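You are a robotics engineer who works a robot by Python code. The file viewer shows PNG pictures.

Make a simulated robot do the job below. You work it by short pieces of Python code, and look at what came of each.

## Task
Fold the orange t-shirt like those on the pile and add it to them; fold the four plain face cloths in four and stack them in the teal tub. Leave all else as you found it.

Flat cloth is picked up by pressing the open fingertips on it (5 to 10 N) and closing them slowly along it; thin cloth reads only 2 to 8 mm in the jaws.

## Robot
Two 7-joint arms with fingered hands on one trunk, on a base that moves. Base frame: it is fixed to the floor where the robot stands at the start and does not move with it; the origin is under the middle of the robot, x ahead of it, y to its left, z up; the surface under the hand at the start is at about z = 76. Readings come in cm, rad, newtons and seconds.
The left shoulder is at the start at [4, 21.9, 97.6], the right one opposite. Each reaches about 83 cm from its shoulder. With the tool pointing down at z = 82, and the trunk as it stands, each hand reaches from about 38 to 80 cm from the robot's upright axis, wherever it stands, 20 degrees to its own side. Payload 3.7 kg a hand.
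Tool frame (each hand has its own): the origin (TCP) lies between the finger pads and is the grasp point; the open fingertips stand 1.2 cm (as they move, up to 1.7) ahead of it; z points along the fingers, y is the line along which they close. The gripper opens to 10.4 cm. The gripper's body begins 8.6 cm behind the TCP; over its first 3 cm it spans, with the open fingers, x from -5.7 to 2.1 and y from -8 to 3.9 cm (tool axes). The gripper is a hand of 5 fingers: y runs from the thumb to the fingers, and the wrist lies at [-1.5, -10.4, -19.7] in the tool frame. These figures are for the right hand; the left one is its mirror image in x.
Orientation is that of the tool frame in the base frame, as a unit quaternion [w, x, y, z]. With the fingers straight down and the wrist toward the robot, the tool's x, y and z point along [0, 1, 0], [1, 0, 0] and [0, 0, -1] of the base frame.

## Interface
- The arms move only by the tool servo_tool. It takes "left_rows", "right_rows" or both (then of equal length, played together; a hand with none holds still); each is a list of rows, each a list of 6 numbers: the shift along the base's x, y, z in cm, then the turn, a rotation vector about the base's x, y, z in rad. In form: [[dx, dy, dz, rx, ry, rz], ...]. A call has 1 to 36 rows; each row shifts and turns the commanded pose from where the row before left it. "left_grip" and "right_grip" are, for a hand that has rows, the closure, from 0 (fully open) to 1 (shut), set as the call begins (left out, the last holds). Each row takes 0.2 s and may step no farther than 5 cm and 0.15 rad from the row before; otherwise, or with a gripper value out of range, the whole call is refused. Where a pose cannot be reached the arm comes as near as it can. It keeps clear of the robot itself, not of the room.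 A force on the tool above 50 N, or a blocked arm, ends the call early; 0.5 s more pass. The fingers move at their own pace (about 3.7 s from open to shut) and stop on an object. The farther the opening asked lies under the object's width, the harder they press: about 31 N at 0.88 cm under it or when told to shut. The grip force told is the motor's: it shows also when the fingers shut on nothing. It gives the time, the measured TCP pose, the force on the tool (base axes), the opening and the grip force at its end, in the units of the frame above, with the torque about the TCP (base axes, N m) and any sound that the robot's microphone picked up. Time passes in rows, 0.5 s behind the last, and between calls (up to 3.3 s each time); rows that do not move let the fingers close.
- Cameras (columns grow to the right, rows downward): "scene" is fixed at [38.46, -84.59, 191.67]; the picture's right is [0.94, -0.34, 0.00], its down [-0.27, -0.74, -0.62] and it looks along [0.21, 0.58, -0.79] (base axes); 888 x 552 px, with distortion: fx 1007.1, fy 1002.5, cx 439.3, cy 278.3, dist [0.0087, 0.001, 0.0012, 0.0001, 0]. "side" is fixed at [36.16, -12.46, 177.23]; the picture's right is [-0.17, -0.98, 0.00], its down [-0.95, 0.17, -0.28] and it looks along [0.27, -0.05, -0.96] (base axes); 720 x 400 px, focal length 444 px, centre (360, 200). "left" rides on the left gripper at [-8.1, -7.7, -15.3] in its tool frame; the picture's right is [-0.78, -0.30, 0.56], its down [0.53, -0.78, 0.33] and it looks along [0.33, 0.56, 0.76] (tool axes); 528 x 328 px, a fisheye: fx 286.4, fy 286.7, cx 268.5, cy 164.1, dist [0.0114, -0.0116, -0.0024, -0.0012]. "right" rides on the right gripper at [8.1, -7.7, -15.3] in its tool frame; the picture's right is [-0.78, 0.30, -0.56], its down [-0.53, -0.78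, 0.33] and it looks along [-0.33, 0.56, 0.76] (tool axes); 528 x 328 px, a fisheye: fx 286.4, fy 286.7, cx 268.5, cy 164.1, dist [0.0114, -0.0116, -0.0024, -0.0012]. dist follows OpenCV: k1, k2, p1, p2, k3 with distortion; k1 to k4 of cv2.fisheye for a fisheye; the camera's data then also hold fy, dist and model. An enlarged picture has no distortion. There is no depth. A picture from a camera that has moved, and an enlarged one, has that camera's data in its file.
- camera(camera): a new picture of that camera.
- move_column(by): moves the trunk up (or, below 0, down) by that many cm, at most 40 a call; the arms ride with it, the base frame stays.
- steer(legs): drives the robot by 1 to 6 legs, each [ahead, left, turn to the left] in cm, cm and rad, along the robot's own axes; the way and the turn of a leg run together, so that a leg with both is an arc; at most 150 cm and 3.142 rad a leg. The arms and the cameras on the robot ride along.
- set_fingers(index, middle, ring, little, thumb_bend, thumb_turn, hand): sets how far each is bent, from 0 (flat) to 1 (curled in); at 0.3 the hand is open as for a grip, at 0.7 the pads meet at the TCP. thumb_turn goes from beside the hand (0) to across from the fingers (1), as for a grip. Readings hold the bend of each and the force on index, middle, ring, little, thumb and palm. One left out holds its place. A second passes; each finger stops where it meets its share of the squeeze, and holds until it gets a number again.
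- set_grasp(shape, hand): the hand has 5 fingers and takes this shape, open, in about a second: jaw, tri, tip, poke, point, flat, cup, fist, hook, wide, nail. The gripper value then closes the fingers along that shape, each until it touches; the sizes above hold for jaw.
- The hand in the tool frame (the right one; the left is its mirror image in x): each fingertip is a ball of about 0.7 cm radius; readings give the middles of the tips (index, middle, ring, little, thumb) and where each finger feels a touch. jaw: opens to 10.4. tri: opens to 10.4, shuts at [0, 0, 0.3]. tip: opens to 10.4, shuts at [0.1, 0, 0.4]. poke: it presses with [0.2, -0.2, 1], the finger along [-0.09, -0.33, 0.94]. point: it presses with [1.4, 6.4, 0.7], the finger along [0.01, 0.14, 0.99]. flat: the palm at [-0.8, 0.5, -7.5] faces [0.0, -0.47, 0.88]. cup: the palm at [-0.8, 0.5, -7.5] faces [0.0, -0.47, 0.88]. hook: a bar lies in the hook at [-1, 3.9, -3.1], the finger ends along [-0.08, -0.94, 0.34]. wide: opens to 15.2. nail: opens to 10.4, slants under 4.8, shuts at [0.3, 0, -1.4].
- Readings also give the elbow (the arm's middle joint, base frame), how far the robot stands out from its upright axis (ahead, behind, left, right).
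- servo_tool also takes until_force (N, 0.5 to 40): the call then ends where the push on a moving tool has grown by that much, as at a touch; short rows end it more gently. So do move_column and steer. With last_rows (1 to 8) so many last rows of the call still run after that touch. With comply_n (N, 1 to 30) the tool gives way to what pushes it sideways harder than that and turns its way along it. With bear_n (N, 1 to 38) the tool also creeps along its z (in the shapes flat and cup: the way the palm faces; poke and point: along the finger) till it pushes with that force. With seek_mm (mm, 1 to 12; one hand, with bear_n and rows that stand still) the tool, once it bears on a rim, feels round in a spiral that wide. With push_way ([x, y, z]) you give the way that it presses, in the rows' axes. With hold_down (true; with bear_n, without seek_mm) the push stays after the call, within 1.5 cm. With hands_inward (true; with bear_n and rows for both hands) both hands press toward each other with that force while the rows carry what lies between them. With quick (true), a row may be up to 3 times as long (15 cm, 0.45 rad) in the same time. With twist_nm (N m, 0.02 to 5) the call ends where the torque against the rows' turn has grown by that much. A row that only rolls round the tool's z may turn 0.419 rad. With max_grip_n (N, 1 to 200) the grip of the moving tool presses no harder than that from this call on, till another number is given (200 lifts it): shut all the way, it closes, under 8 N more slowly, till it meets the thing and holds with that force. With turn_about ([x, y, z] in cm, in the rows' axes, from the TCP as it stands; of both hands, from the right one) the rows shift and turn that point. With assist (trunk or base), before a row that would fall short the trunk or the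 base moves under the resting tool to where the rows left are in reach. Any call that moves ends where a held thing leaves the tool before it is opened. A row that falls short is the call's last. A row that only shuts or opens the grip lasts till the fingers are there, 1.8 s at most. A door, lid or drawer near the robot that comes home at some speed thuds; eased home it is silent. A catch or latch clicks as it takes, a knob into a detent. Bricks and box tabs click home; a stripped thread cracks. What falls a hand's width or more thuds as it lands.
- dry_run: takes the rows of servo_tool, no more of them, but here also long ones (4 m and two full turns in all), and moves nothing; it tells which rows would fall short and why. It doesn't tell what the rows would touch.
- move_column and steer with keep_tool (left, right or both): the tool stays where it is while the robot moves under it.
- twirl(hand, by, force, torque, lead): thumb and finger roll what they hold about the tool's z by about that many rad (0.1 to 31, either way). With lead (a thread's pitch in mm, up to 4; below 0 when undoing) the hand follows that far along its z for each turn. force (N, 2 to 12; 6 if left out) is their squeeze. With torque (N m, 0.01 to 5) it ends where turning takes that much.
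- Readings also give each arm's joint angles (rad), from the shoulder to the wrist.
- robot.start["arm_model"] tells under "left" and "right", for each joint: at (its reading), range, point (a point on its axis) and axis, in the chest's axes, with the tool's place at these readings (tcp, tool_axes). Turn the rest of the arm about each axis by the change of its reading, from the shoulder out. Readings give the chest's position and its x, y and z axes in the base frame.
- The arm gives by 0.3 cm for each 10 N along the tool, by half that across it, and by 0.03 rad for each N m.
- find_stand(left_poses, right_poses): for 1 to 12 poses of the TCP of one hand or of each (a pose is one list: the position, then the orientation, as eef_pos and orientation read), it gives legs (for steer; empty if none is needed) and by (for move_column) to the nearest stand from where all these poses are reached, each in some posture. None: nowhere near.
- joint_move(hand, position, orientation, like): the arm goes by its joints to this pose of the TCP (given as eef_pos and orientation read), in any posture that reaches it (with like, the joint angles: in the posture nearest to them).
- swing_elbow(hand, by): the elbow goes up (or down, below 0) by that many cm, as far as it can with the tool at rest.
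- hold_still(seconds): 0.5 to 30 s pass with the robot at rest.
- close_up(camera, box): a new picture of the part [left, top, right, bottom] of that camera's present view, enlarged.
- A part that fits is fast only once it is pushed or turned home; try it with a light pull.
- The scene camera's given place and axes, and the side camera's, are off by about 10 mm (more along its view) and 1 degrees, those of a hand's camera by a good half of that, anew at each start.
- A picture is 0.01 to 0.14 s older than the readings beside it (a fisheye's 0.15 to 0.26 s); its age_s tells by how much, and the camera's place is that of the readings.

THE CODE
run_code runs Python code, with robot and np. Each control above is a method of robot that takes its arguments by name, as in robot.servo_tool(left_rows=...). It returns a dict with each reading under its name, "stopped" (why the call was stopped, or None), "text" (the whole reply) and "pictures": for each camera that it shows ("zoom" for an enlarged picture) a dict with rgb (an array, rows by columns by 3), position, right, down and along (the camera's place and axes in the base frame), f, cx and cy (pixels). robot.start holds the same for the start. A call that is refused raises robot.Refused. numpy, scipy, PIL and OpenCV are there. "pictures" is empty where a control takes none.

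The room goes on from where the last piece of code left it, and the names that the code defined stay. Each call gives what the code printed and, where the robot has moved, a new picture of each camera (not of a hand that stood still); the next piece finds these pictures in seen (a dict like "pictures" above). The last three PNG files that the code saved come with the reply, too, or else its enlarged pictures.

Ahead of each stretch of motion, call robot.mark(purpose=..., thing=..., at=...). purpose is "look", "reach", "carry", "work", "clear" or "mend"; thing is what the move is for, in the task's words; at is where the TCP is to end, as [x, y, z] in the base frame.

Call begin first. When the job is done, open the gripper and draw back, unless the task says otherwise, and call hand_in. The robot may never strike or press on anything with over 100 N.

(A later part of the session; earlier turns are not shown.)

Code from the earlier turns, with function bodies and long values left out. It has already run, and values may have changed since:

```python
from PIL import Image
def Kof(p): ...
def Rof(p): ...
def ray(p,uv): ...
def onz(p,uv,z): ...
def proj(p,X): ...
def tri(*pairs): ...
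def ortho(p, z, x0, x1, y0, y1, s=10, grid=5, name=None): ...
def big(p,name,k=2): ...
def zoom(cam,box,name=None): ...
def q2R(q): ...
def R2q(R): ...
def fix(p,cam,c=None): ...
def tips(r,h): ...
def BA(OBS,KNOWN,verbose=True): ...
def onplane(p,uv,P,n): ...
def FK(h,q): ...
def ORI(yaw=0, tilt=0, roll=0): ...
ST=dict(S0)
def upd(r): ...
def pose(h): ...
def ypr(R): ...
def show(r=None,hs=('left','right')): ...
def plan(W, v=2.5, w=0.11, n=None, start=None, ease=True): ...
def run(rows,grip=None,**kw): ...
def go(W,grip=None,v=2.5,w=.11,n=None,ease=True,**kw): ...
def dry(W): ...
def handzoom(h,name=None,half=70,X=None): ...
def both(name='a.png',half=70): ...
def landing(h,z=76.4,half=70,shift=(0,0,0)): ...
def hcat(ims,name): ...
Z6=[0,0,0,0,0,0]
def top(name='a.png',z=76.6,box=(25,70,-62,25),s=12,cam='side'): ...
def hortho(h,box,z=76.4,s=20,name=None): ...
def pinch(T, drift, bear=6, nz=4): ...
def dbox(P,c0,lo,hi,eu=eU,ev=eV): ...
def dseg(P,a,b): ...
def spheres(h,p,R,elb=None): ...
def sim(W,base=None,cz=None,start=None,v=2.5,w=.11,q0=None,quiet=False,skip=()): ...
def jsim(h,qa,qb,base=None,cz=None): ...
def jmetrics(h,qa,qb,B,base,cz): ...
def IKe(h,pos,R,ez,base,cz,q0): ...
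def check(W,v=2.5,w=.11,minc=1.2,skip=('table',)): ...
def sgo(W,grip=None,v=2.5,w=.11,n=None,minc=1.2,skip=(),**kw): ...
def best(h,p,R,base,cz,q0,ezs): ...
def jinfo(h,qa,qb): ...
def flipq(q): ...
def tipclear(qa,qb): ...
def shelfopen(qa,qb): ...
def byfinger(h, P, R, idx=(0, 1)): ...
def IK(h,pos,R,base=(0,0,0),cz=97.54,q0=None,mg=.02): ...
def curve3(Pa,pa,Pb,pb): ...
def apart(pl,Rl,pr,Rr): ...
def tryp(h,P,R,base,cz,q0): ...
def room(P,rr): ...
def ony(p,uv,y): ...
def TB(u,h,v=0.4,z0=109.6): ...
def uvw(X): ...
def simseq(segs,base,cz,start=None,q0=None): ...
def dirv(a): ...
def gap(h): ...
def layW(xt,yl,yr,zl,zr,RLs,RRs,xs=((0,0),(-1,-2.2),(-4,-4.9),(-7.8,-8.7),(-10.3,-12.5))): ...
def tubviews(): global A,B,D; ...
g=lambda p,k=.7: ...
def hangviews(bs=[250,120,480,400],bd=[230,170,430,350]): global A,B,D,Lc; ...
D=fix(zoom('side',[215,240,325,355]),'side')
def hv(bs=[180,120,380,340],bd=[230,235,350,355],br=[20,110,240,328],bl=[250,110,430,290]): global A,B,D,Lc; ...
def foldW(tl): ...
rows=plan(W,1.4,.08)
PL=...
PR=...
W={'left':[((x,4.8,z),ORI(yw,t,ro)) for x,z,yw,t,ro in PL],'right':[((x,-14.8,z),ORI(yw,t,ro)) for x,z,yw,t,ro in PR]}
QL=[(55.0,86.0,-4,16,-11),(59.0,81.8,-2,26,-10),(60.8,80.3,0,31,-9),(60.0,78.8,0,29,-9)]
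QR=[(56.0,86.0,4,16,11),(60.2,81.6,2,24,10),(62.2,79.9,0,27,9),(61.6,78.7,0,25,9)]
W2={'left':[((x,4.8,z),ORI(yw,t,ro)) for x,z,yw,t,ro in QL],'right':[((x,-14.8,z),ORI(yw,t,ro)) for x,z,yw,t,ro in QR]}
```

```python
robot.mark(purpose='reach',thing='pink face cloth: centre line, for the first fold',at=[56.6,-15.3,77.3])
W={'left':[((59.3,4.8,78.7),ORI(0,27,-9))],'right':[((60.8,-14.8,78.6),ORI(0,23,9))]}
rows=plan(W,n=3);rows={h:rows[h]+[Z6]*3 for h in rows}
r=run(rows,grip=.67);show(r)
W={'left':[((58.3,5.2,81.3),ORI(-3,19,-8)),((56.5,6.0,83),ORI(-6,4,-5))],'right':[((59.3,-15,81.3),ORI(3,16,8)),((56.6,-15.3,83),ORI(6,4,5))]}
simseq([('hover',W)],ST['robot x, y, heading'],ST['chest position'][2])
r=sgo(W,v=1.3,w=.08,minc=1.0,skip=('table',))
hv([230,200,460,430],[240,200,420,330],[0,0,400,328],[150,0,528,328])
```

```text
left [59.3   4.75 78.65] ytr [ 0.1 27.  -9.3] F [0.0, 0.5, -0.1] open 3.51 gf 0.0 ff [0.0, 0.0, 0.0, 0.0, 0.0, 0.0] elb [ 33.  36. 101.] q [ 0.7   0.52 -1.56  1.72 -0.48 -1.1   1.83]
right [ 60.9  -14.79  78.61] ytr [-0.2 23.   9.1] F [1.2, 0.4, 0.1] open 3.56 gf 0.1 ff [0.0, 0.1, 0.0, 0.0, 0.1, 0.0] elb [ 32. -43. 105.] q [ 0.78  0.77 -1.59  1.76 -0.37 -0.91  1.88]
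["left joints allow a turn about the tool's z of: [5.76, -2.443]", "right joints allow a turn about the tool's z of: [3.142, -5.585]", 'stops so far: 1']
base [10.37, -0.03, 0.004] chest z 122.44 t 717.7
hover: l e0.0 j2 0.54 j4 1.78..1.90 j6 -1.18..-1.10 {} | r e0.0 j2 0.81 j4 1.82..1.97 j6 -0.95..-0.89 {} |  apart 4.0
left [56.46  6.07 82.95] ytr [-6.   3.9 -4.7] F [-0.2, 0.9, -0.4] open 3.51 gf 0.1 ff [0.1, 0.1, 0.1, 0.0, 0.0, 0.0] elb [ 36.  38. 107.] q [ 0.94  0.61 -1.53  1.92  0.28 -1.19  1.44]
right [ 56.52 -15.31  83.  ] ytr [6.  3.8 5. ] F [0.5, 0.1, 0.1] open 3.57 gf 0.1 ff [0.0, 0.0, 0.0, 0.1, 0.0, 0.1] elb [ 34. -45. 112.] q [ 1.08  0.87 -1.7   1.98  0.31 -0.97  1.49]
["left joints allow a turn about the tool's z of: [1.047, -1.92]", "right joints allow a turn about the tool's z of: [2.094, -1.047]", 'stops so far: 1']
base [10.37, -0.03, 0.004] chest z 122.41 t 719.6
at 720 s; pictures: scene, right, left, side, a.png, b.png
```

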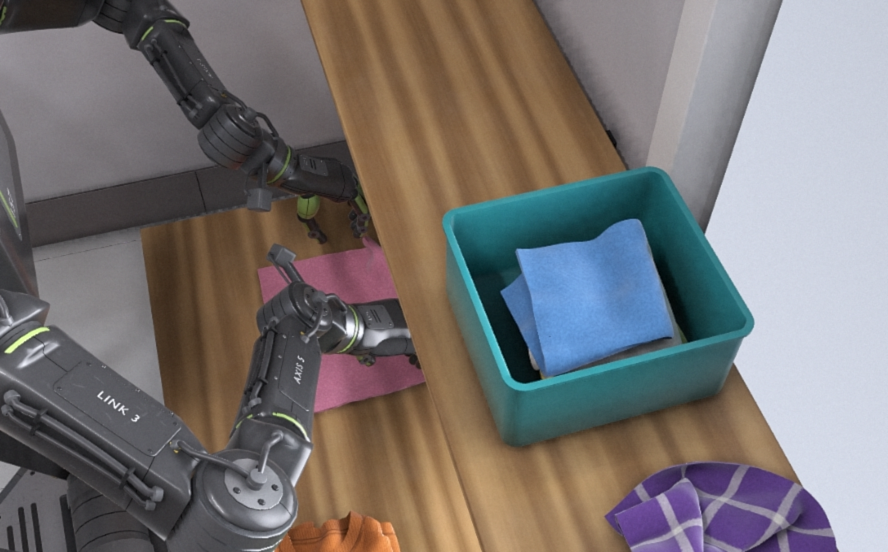

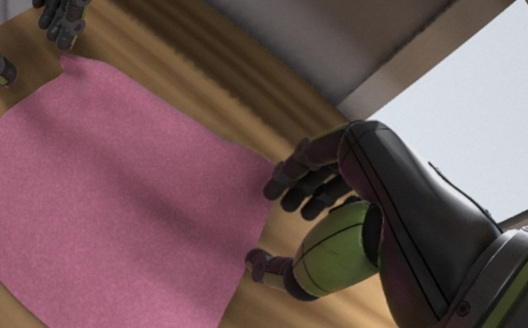

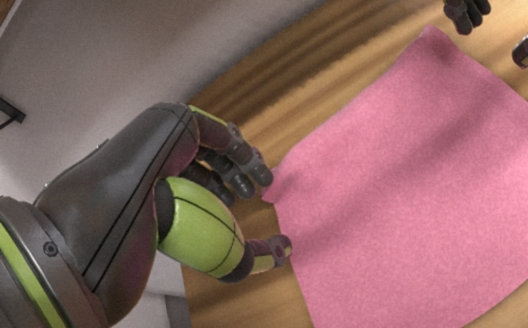

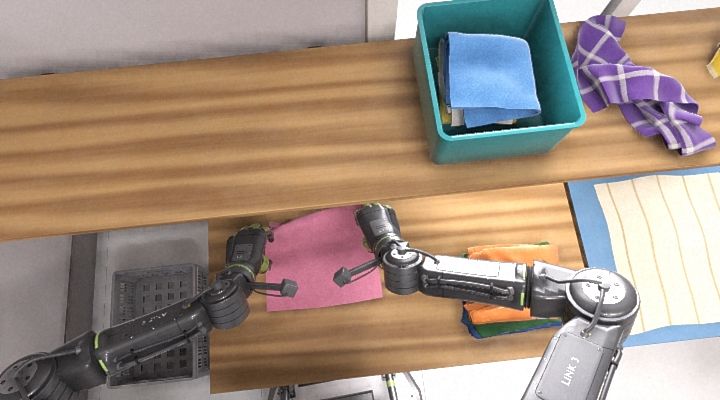

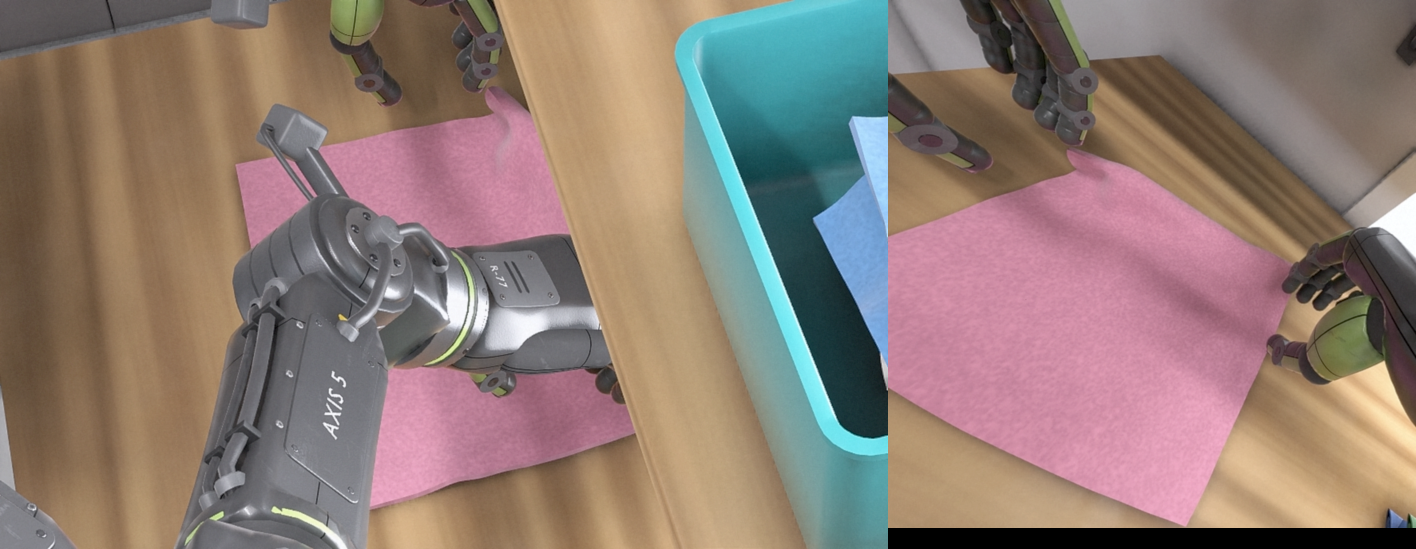

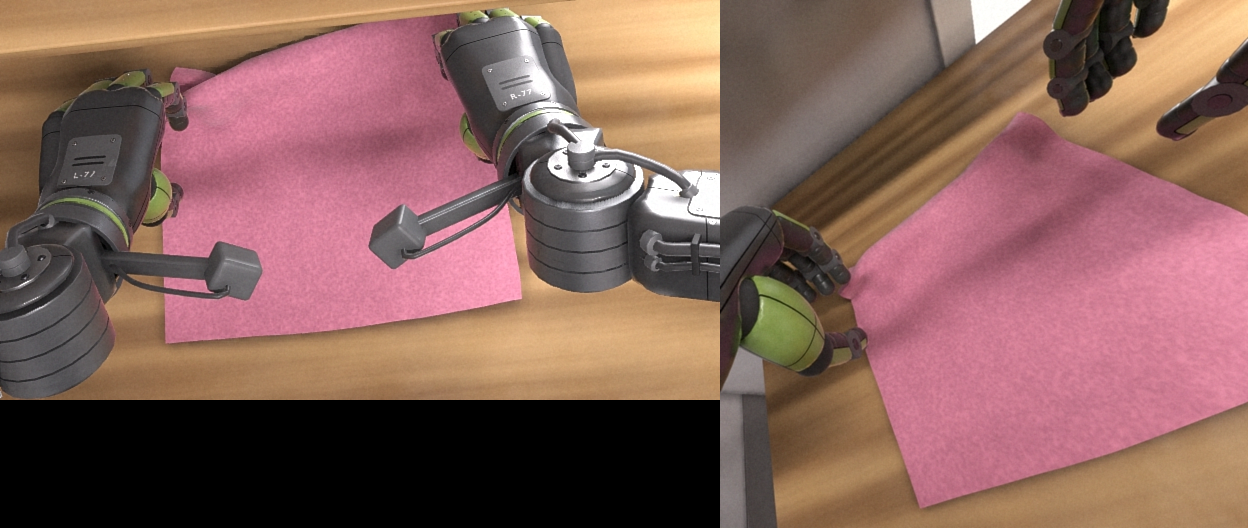

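```python
top('a.png',z=76.5,box=(40,72,-22,12),s=20)
a=hortho('left',(40,72,-22,12),z=76.5,s=20,name='b.png');b=hortho('right',(40,72,-22,12),z=76.5,s=20,name='c.png')
```

```text
at 720 s; pictures: a.png, b.png, c.png
```

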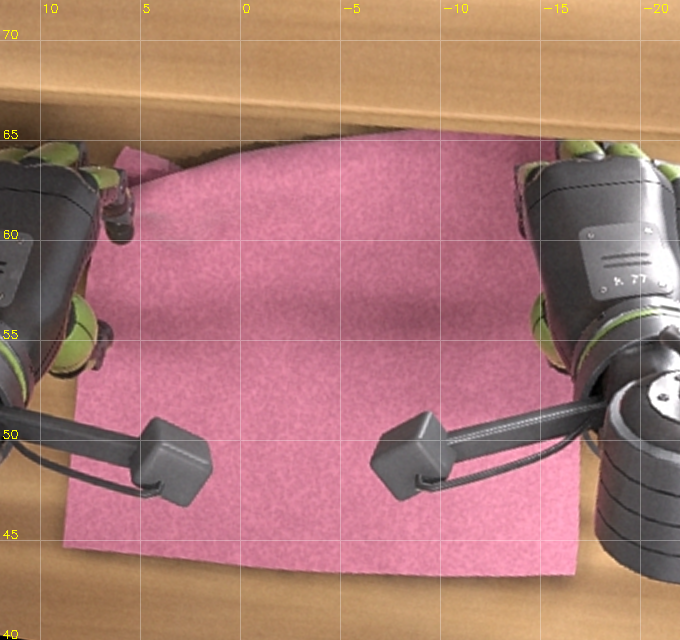

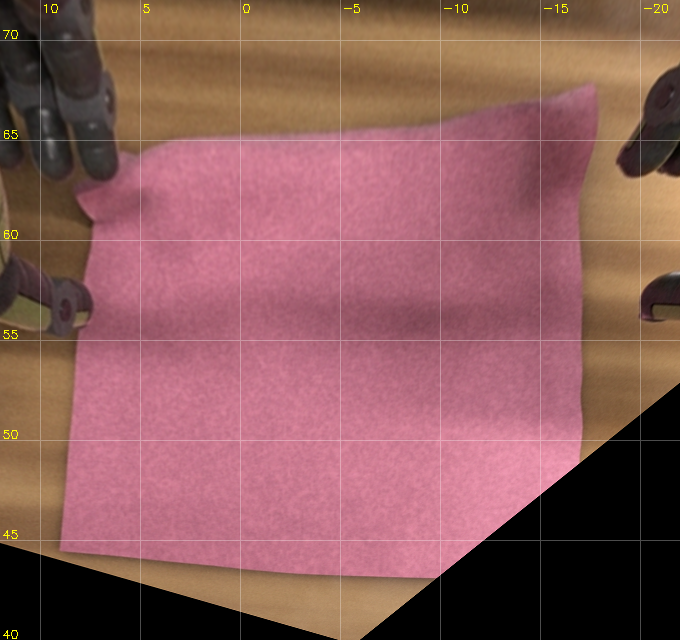

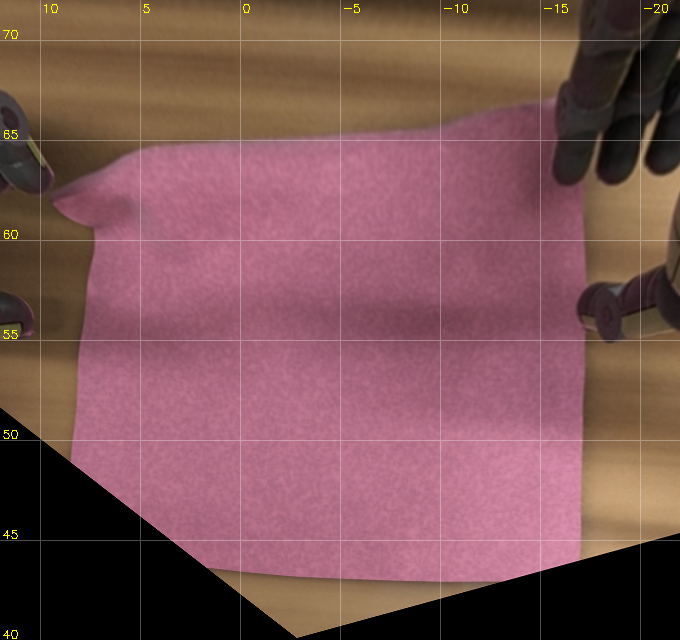

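```python
show()
hv(bs=[150,100,400,350],bd=[215,215,365,365])
Image.fromarray(robot.camera(camera='scene')['pictures']['scene']['rgb']).save('c.png')
print(tips(ST,'left').round(1),tips(ST,'right').round(1))
```

```text
left [56.46  6.07 82.95] ytr [-6.   3.9 -4.7] F [-0.2, 0.9, -0.4] open 3.51 gf 0.1 ff [0.1, 0.1, 0.1, 0.0, 0.0, 0.0] elb [ 36.  38. 107.] q [ 0.94  0.61 -1.53  1.92  0.28 -1.19  1.44]
right [ 56.52 -15.31  83.  ] ytr [6.  3.8 5. ] F [0.5, 0.1, 0.1] open 3.57 gf 0.1 ff [0.0, 0.0, 0.0, 0.1, 0.0, 0.1] elb [ 34. -45. 112.] q [ 1.08  0.87 -1.7   1.98  0.31 -0.97  1.49]
base [10.37, -0.03, 0.004] chest z 122.41 t 719.6
[[58.9  5.2 82.8]
 [59.   6.9 82.6]
 [59.2  8.6 82.7]
 [59.6 10.2 84. ]
 [54.   6.3 82.5]] [[ 58.9 -14.4  82.9]
 [ 59.1 -16.1  82.7]
 [ 59.3 -17.7  82.9]
 [ 59.5 -19.3  84. ]
 [ 54.1 -15.6  82.5]]
at 720 s; pictures: a.png, b.png, c.png
```

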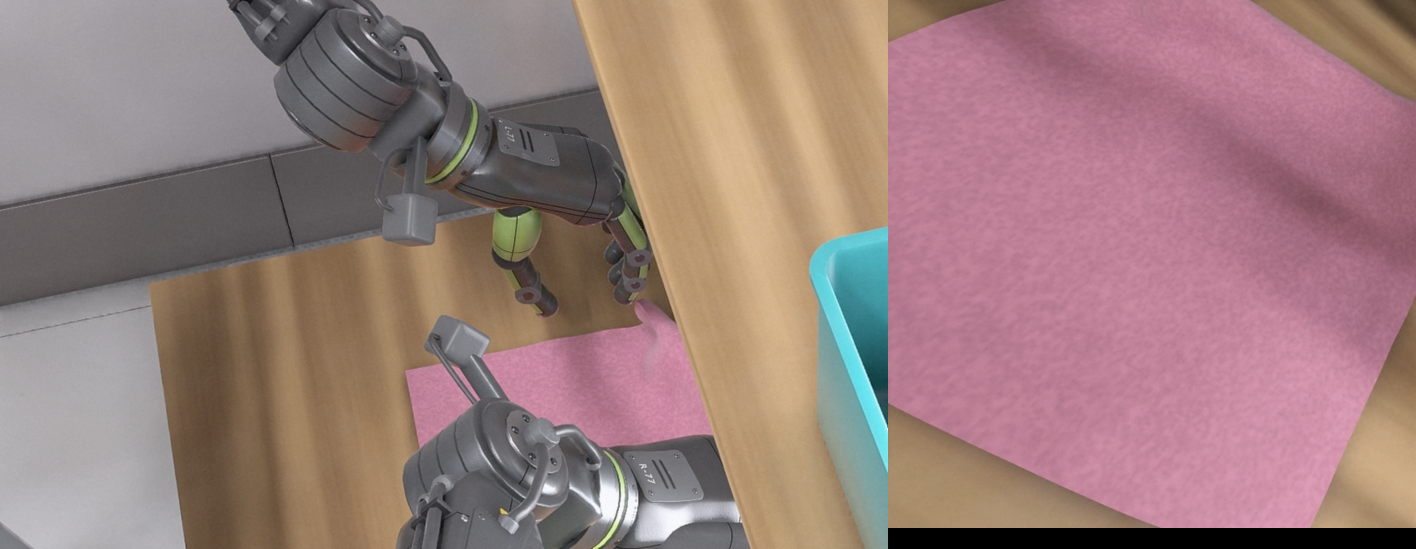

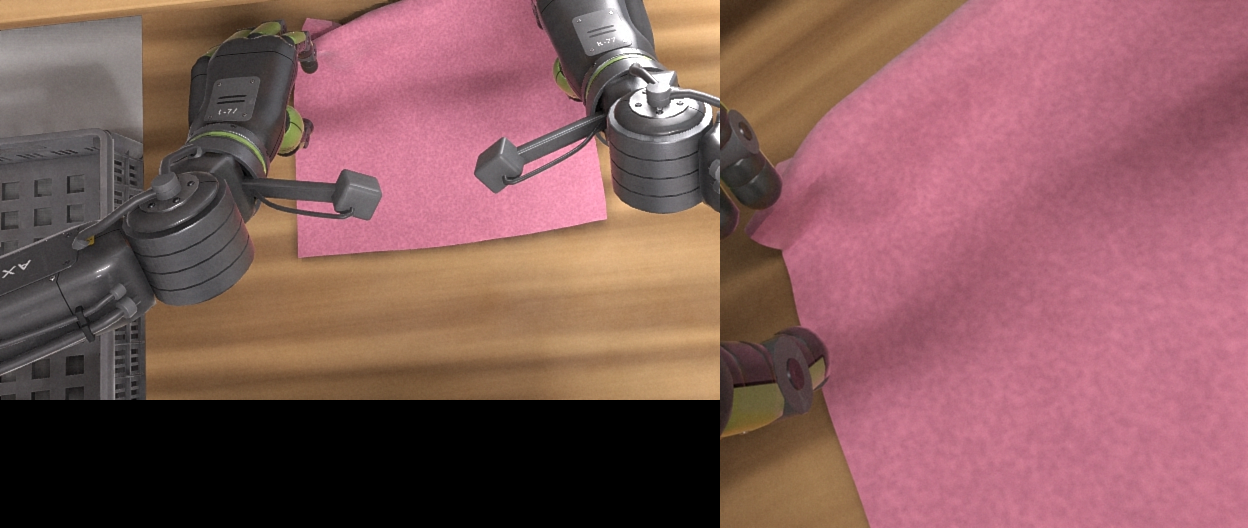

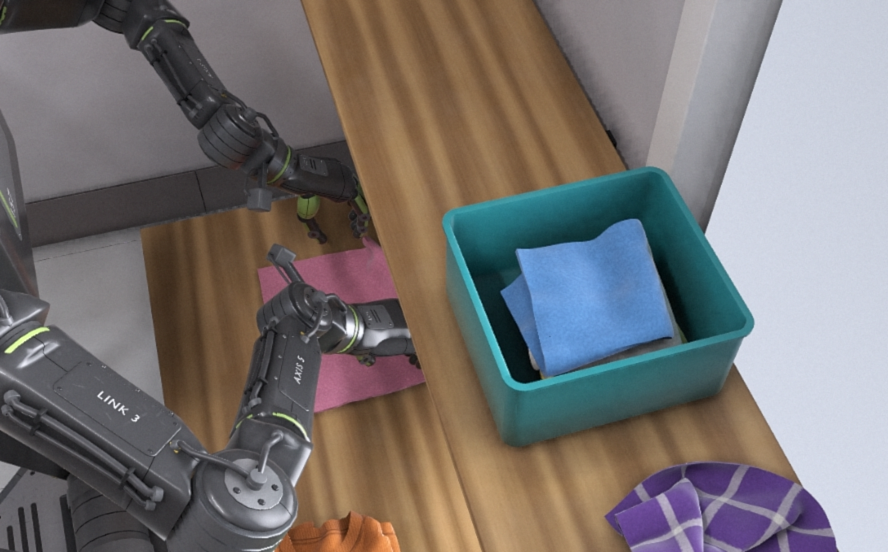

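```python
a=hortho('left',(40,72,-22,14),z=76.4,s=18,name='a.png')
b=hortho('right',(40,72,-22,14),z=76.4,s=18,name='b.png')
c=top('c.png',z=76.4,box=(40,72,-22,14),s=18)
```

```text
at 720 s; pictures: a.png, b.png, c.png
```

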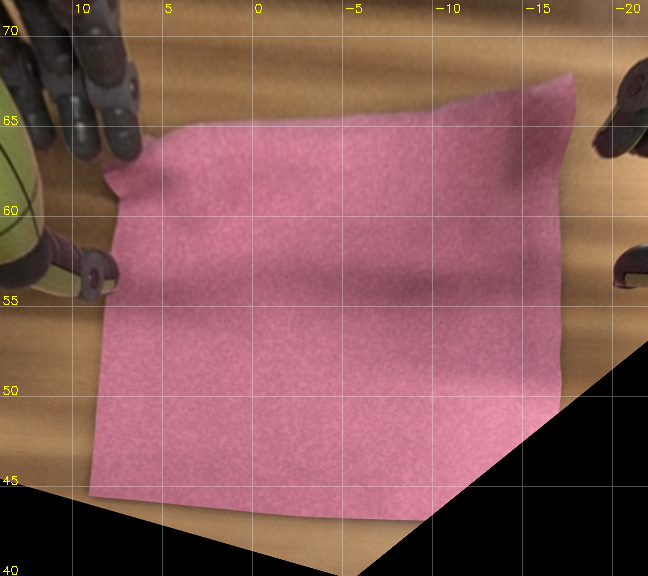

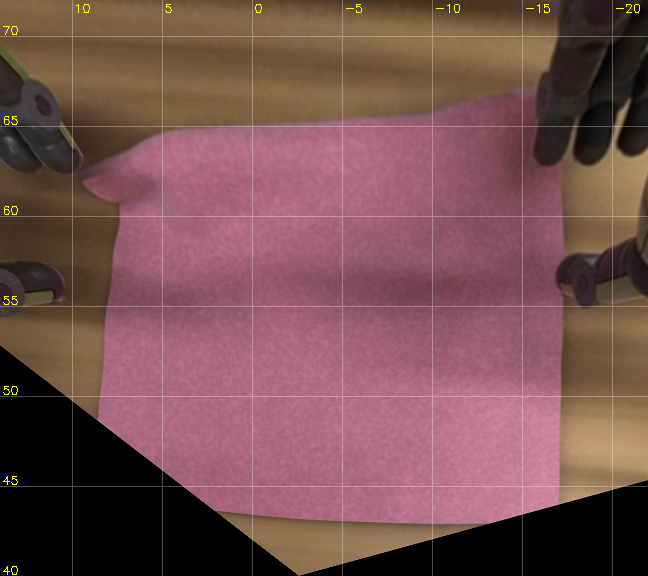

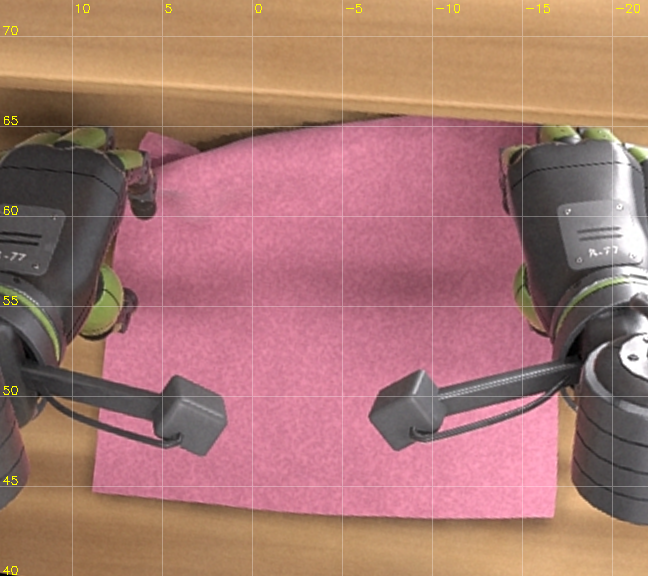

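```python
print(Z6)
WL=[((56.9,5.5,80.5),ORI(-6,2.5,-4)),((57.0,5.4,77.7),ORI(-6,1.5,-3.5))]
WR=[((55.8,-15.0,80.5),ORI(3,2.5,4)),((55.6,-14.8,77.7),ORI(2,1.5,3.5))]
W={'left':WL,'right':WR}
print(check(W))
simseq([('down',W)],ST['robot x, y, heading'],ST['chest position'][2])
for h,w in W.items():
    p,R=w[-1]
    print(h,(np.array(p)+np.array(ST[h+'_fingertips'])@R.T).round(2))
```

```text
[0, 0, 0, 0, 0, 0]
[]
down: l e0.0 j2 0.51 j4 1.72..1.84 j6 -1.16..-1.10 {} | r e0.0 j2 0.78 j4 1.86..1.95 j6 -1.01..-0.99 {} |  apart 1.7
left [[59.45  4.49 77.48]
 [59.57  6.25 77.23]
 [59.76  7.91 77.45]
 [60.13  9.47 78.71]
 [54.52  5.61 77.36]]
right [[ 58.07 -14.09  77.43]
 [ 58.08 -15.82  77.29]
 [ 58.16 -17.39  77.55]
 [ 58.33 -18.98  78.75]
 [ 53.18 -14.89  77.28]]
at 720 s; pictures: none, as the robot has not moved
```

```python
robot.mark(purpose='reach',thing='pink face cloth',at=[55.6,-14.8,77.2])
r=sgo(W,v=1.6,skip=('table',))
r=upd(robot.servo_tool(left_rows=[Z6]*7,right_rows=[Z6]*7,bear_n=6.5));show(r)
print(ST['left_wrist_torque'] if 'left_wrist_torque' in ST else [k for k in ST])
print(tips(ST,'left').round(2),tips(ST,'right').round(2))
hv(bs=[150,100,400,350],bd=[215,215,365,365],br=[20,110,260,328],bl=[250,110,500,328])
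```

```text
left [56.99  5.35 77.76] ytr [-6.2  1.6 -3.6] F [-0.2, 0.7, -0.1] open 3.51 gf 0.1 ff [0.0, 0.0, 0.0, 0.0, 0.0, 0.0] elb [ 37.  36. 105.] q [ 0.9   0.53 -1.57  1.74  0.25 -1.11  1.44]
right [ 55.67 -14.72  77.7 ] ytr [1.8 1.8 3.5] F [0.3, -0.2, 0.3] open 3.57 gf 0.0 ff [0.0, 0.2, 0.1, 0.0, 0.1, 0.0] elb [ 34. -43. 109.] q [ 0.97  0.77 -1.7   1.87  0.23 -1.02  1.57]
["left joints allow a turn about the tool's z of: [1.047, -2.443]", "right joints allow a turn about the tool's z of: [2.094, -1.047]", 'stops so far: 1']
base [10.37, -0.03, 0.004] chest z 122.36 t 721.1
left [57.08  5.27 77.15] ytr [-6.2  1.7 -3.5] F [-0.8, 2.0, 6.9] open 3.43 gf 0.0 ff [0.1, 0.1, 0.0, 0.0, 0.0, 0.0] elb [ 37.  36. 104.] q [ 0.89  0.52 -1.57  1.72  0.25 -1.09  1.44]
right [ 55.69 -14.71  77.27] ytr [1.8 1.7 3.5] F [-1.3, -0.7, 7.2] open 3.25 gf 0.2 ff [0.1, 0.0, 0.0, 0.0, 0.0, 0.1] elb [ 34. -43. 108.] q [ 0.96  0.77 -1.7   1.85  0.22 -1.01  1.57]
["left joints allow a turn about the tool's z of: [1.047, -2.618]", "right joints allow a turn about the tool's z of: [2.094, -6.109]", 'stops so far: 1']
base [10.37, -0.03, 0.004] chest z 122.39 t 723.0
['stopped', 'text', 'clock', 'left_eef_pos', 'left_orientation', 'left_wrist_force', 'left_torque', 'left_opening', 'left_grip_force', 'left_shape', 'left_bend', 'left_finger forces', 'left_fingertips', 'left_joint angles', 'left_elbow', 'right_eef_pos', 'right_orientation', 'right_wrist_force', 'right_torque', 'right_opening', 'right_grip_force', 'right_shape', 'right_bend', 'right_finger forces', 'right_fingertips', 'right_joint angles', 'right_elbow', 'trunk travel left (down, up)', 'robot x, y, heading', 'stands out', 'chest position', 'chest axes', 'pictures', 'arm_model', "left joints allow a turn about the tool's z of", "right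 joints allow a turn about the tool's z of", 'left_mean force', 'right_mean force', 'the right forearm leant on something, up to 30 N', 'stops so far', 'stopped in row 10 (right hand)', 'right hand out of reach, approached as far as the arm can', 'left hand out of reach, approached as far as the arm can', 'stopped in row 2 (right hand)', 'stopped in row 6 (right hand)', 'stopped in row 4 (left hand)', 'right_touch']
[[59.52  4.35 76.93]
 [59.65  6.11 76.68]
 [59.85  7.77 76.91]
 [60.22  9.33 78.16]
 [54.61  5.61 76.69]] [[ 58.17 -14.01  77.01]
 [ 58.17 -15.73  76.86]
 [ 58.24 -17.31  77.13]
 [ 58.4  -18.89  78.32]
 [ 53.17 -14.71  76.84]]
at 723 s; pictures: scene, right, left, side, a.png, b.png
```

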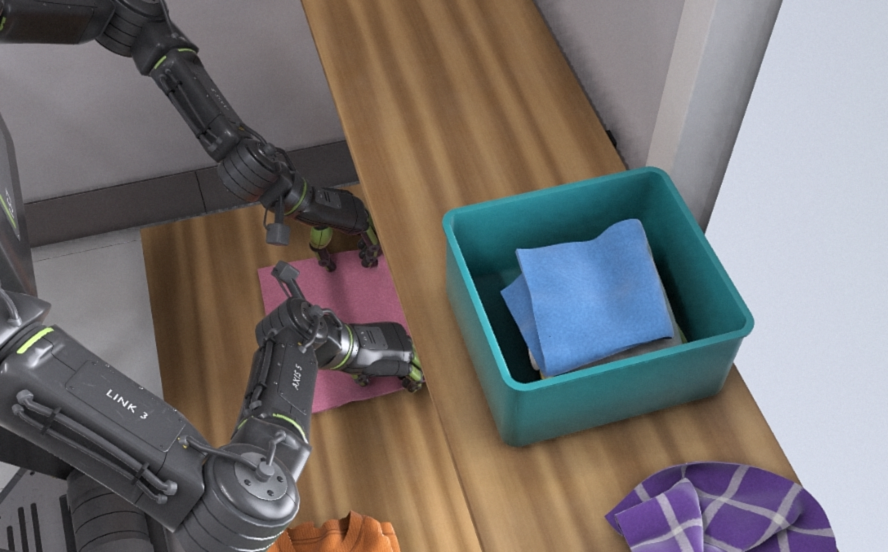

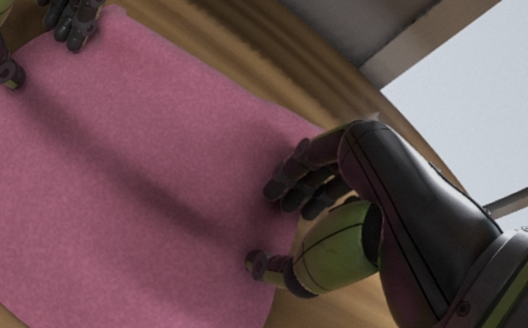

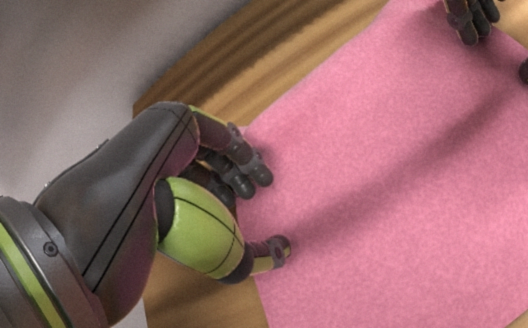

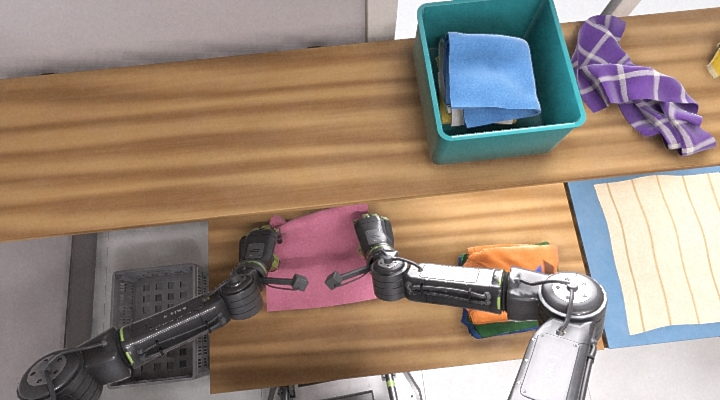

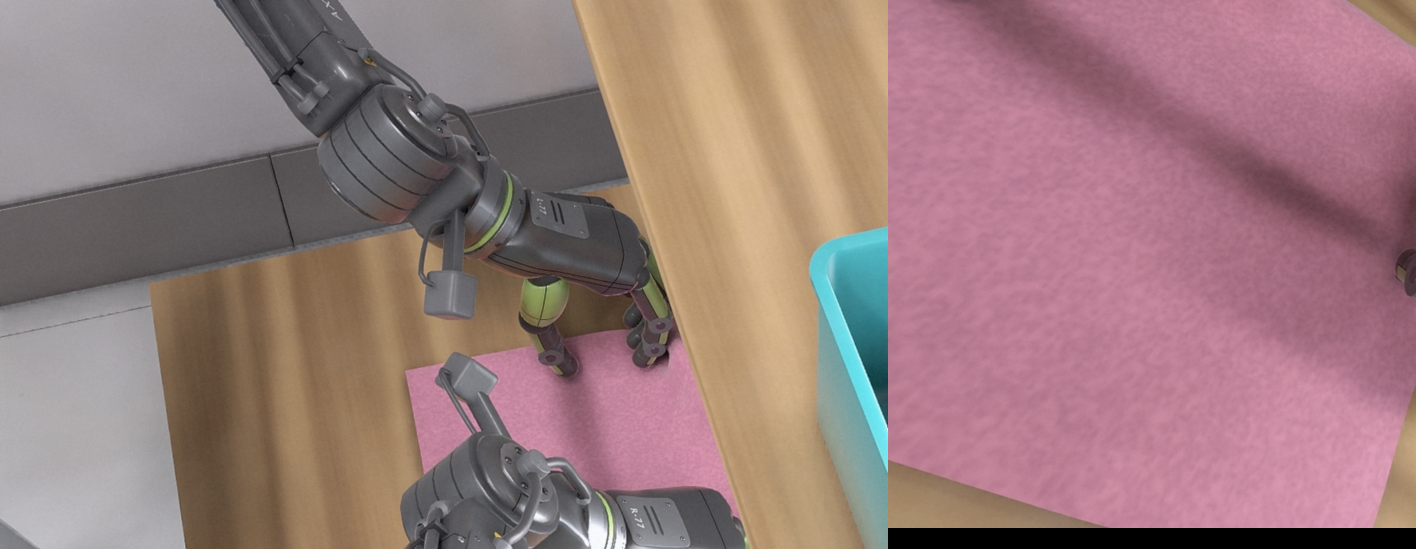

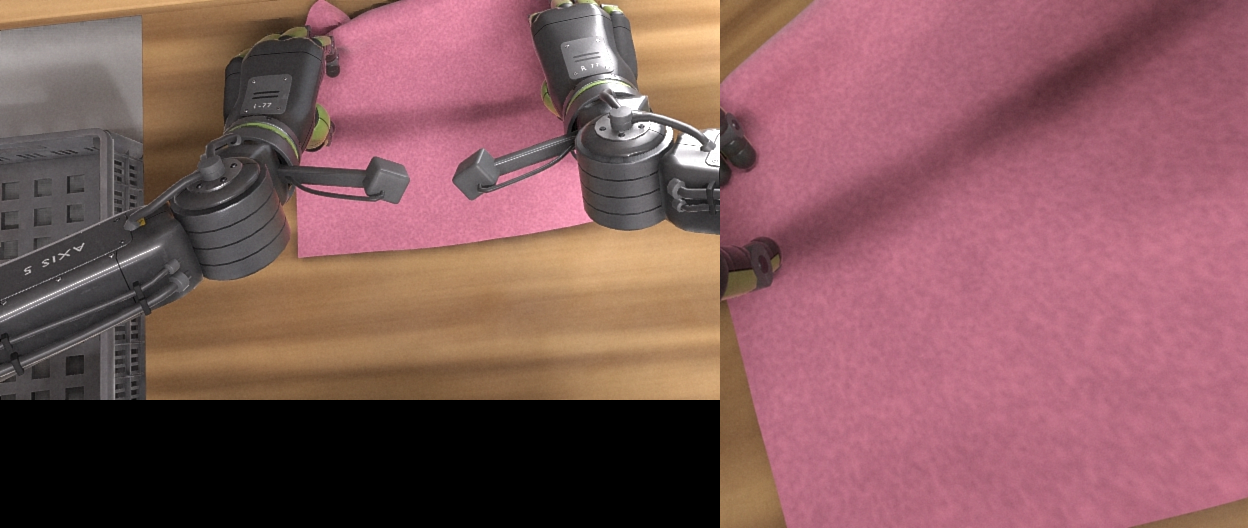

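```python
print(ST['left_torque'],ST['right_torque'])
robot.mark(purpose='reach',thing='pink face cloth',at=[55.7,-14.7,77.2])
r=upd(robot.servo_tool(left_rows=[Z6]*9,right_rows=[Z6]*9,left_grip=1,right_grip=1,bear_n=6.5));show(r)
print(gap('left'),gap('right'),ST['left_torque'],ST['right_torque'])
hcat([handzoom('left',half=80)['rgb'],handzoom('right',half=80)['rgb']],'a.png')
```

```text
[0.0, 0.09, -0.04] [-0.02, 0.17, -0.03]
left [57.2   5.25 76.91] ytr [-6.2  2.1 -3.7] F [0.1, 1.0, 6.4] open 0.0 gf 31.0 ff [0.1, 0.0, 0.0, 0.1, 0.1, 0.1] elb [ 36.  36. 104.] q [ 0.88  0.52 -1.57  1.71  0.23 -1.08  1.44]
right [ 55.65 -14.59  77.25] ytr [1.8 1.5 3.9] F [-0.3, 0.7, 6.3] open 0.0 gf 30.9 ff [0.0, 0.0, 0.0, 0.1, 0.1, 0.0] elb [ 34. -43. 108.] q [ 0.96  0.77 -1.7   1.85  0.23 -1.    1.57]
["left joints allow a turn about the tool's z of: [1.047, -2.618]", "right joints allow a turn about the tool's z of: [2.269, -6.109]", 'stops so far: 1']
base [10.37, -0.03, 0.004] chest z 122.38 t 726.5
0.02 1.32 [-0.08, -0.07, 0.0] [0.0, 0.08, -0.04]
at 727 s; pictures: scene, right, left, side, a.png
```

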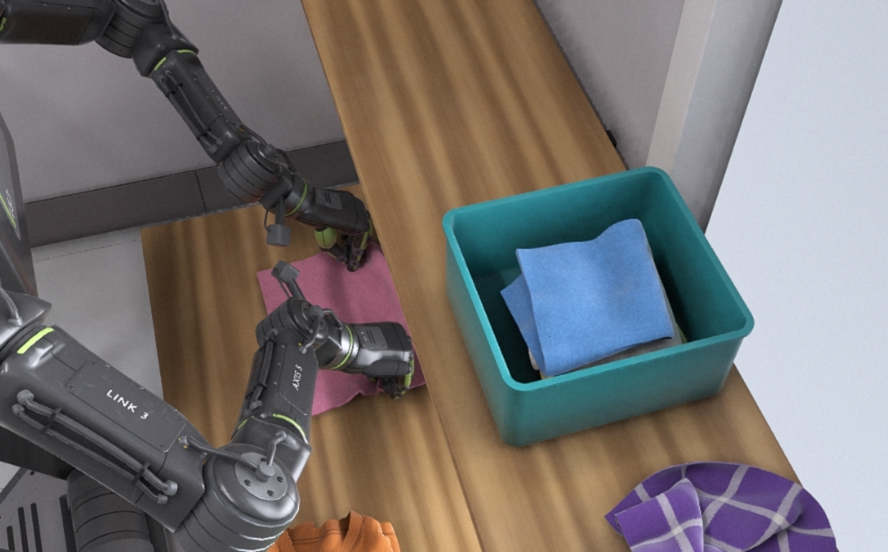

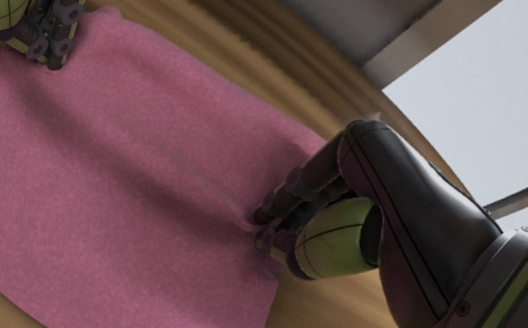

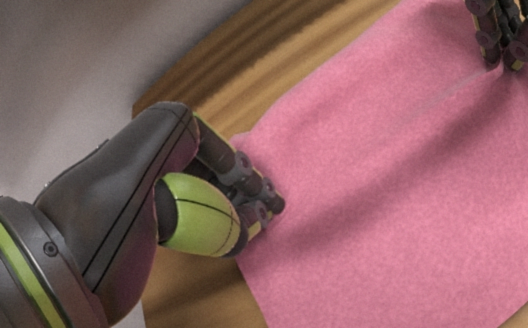

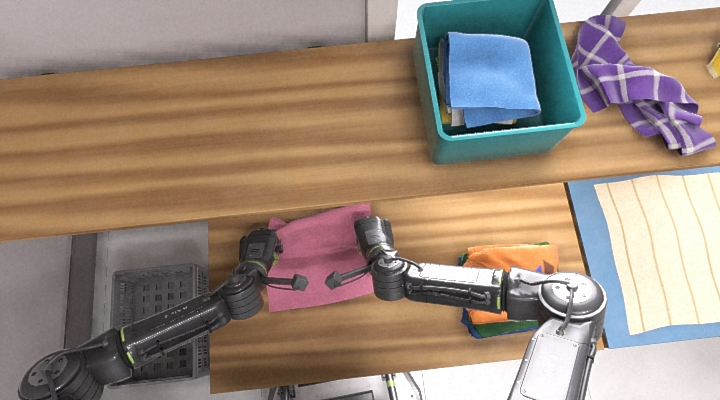

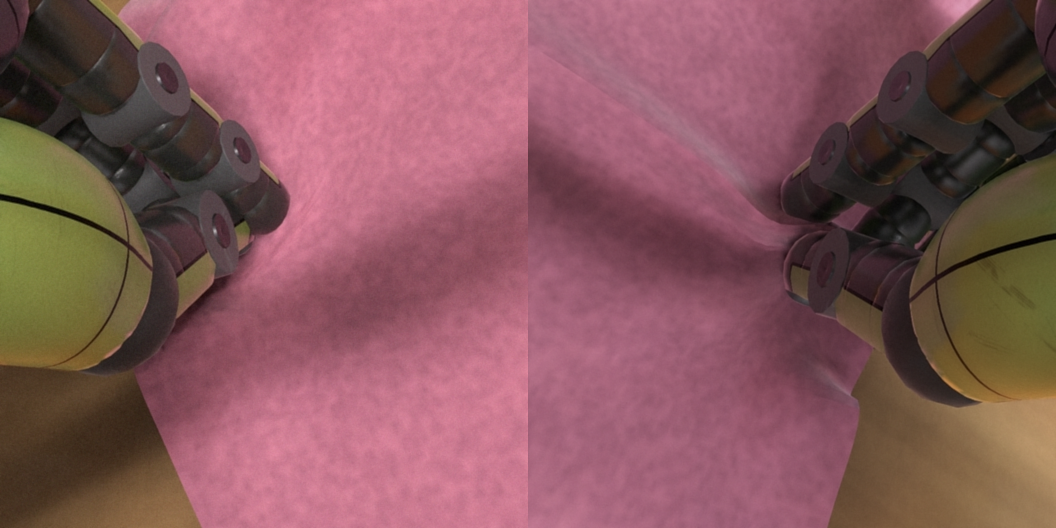

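```python
print(np.array(ST['left_fingertips']),np.array(ST['right_fingertips']))
print(tips(ST,'left').round(2),tips(ST,'right').round(2))
a=hortho('left',(40,72,-22,14),z=76.4,s=18,name='a.png')
b=hortho('right',(40,72,-22,14),z=76.4,s=18,name='b.png')
hcat([g(zoom('right',[0,0,160,110])),g(zoom('scene',[290,200,410,300]))],'c.png')
```

```text
[[-0.7   0.24  0.32]
 [ 1.31 -0.03  0.18]
 [ 2.82 -0.01 -0.02]
 [ 4.32  0.02 -1.18]
 [ 0.1   0.08 -0.12]] [[ 0.61  0.4   0.52]
 [-1.28  0.2   0.32]
 [-2.69 -0.01 -0.03]
 [-4.33  0.04 -1.16]
 [-0.07 -1.02  0.32]]
[[57.37  4.51 76.64]
 [57.32  6.54 76.64]
 [57.5   8.05 76.75]
 [57.66  9.61 77.81]
 [57.29  5.35 77.03]] [[ 56.04 -13.93  76.78]
 [ 55.9  -15.84  76.85]
 [ 55.73 -17.27  77.1 ]
 [ 55.81 -18.99  78.12]
 [ 54.64 -14.67  76.9 ]]
at 727 s; pictures: a.png, b.png, c.png
```

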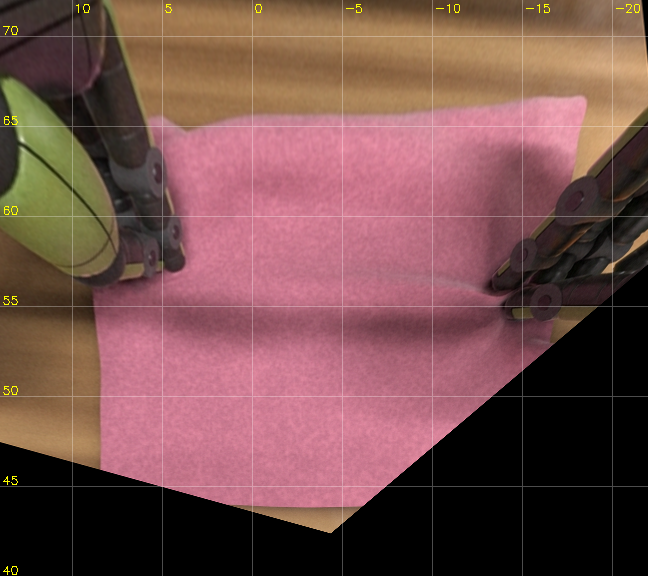

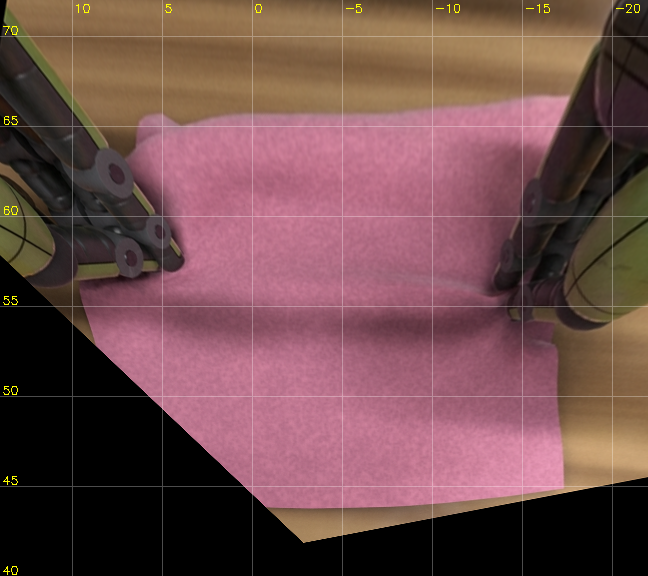

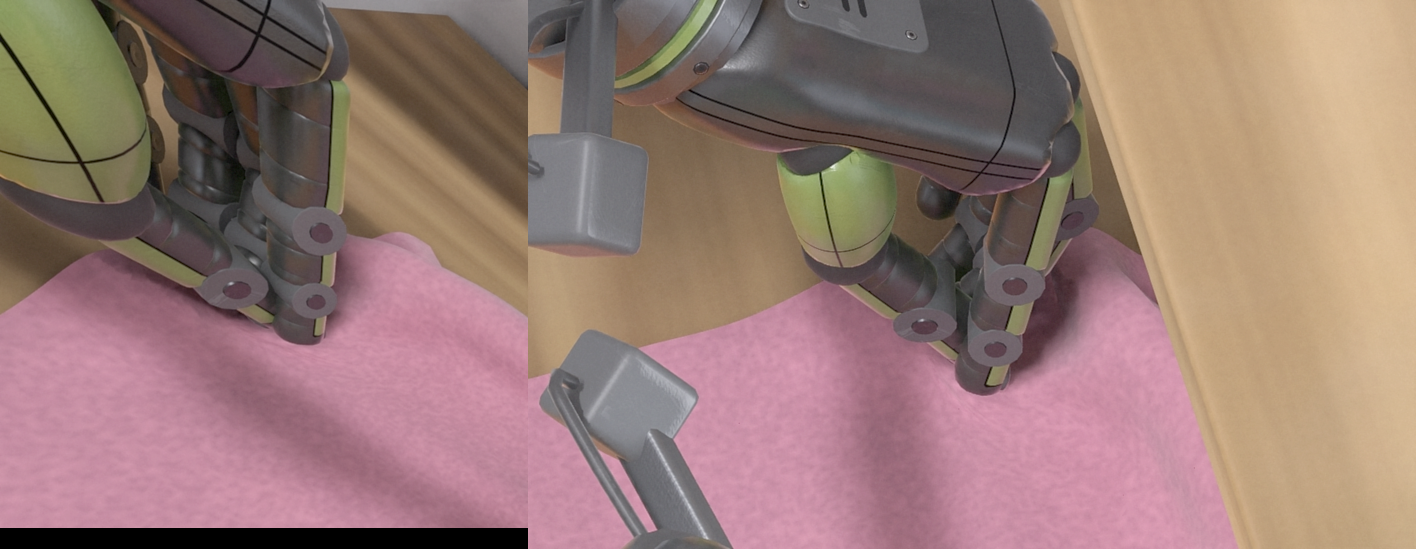

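```python
robot.mark(purpose='mend',thing='pink face cloth',at=[56.3,5.3,77.2])
R=ORI(-6,2.5,-2.5)
print(check({'left':[((56.9,5.3,78.9),None),((56.3,5.3,77.7),R)]}))
rows=plan({'left':[((57.0,5.25,78.9),None)]},n=3,ease=False)['left']
st={'left':(np.array((57.0,5.25,78.9)),pose('left')[1])}
rows+=plan({'left':[((56.4,5.3,78.7),R),((56.3,5.3,77.7),R)]},n=9,start=st)['left']
r=upd(robot.servo_tool(left_rows=rows,left_grip=.43));show(r)
print(ST['left_torque'])
r=upd(robot.servo_tool(left_rows=[Z6]*7,bear_n=8));show(r)
print(ST['left_torque'],tips(ST,'left').round(2))
hcat([g(zoom('right',[0,0,160,110])),g(zoom('scene',[290,200,410,300]))],'c.png')
```

```text
[]
left [56.1   5.33 77.33] ytr [-6.2  1.8 -2.5] F [-0.2, 0.7, -0.1] open 5.75 gf 0.1 ff [0.0, 0.0, 0.0, 0.1, 0.0, 0.0] elb [ 36.  36. 104.] q [ 0.87  0.52 -1.57  1.76  0.22 -1.14  1.44]
right [ 55.66 -14.58  77.24] ytr [1.8 1.5 3.9] F [-0.9, 0.3, 7.0] open 0.0 gf 31.0 ff [0.0, 0.0, 0.1, 0.0, 0.1, 0.0] elb [ 34. -43. 108.] q [ 0.96  0.77 -1.7   1.85  0.23 -1.    1.57]
["left joints allow a turn about the tool's z of: [1.222, -2.269]", 'stops so far: 1']
base [10.37, -0.03, 0.004] chest z 122.38 t 729.2
[-0.09, -0.07, -0.03]
left [56.17  5.32 77.13] ytr [-5.9  1.8 -2.3] F [-1.0, 1.8, 8.2] open 5.94 gf 5.6 ff [0.1, 0.0, 0.0, 0.0, 0.1, 0.0] elb [ 36.  36. 104.] q [ 0.87  0.51 -1.57  1.74  0.22 -1.14  1.44]
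right [ 55.65 -14.58  77.24] ytr [1.8 1.5 3.9] F [-0.4, 0.3, 6.6] open 0.0 gf 30.9 ff [0.0, 0.0, 0.0, 0.1, 0.1, 0.1] elb [ 34. -43. 108.] q [ 0.96  0.77 -1.7   1.85  0.23 -1.    1.57]
["left joints allow a turn about the tool's z of: [1.222, -2.443]", 'stops so far: 1']
base [10.37, -0.03, 0.004] chest z 122.37 t 731.1
[-0.03, 0.31, -0.08] [[59.54  4.31 76.85]
 [59.91  5.99 76.79]
 [59.78  7.75 77.15]
 [60.07  9.26 78.25]
 [52.47  5.82 76.69]]
at 731 s; pictures: scene, left, side, c.png
```

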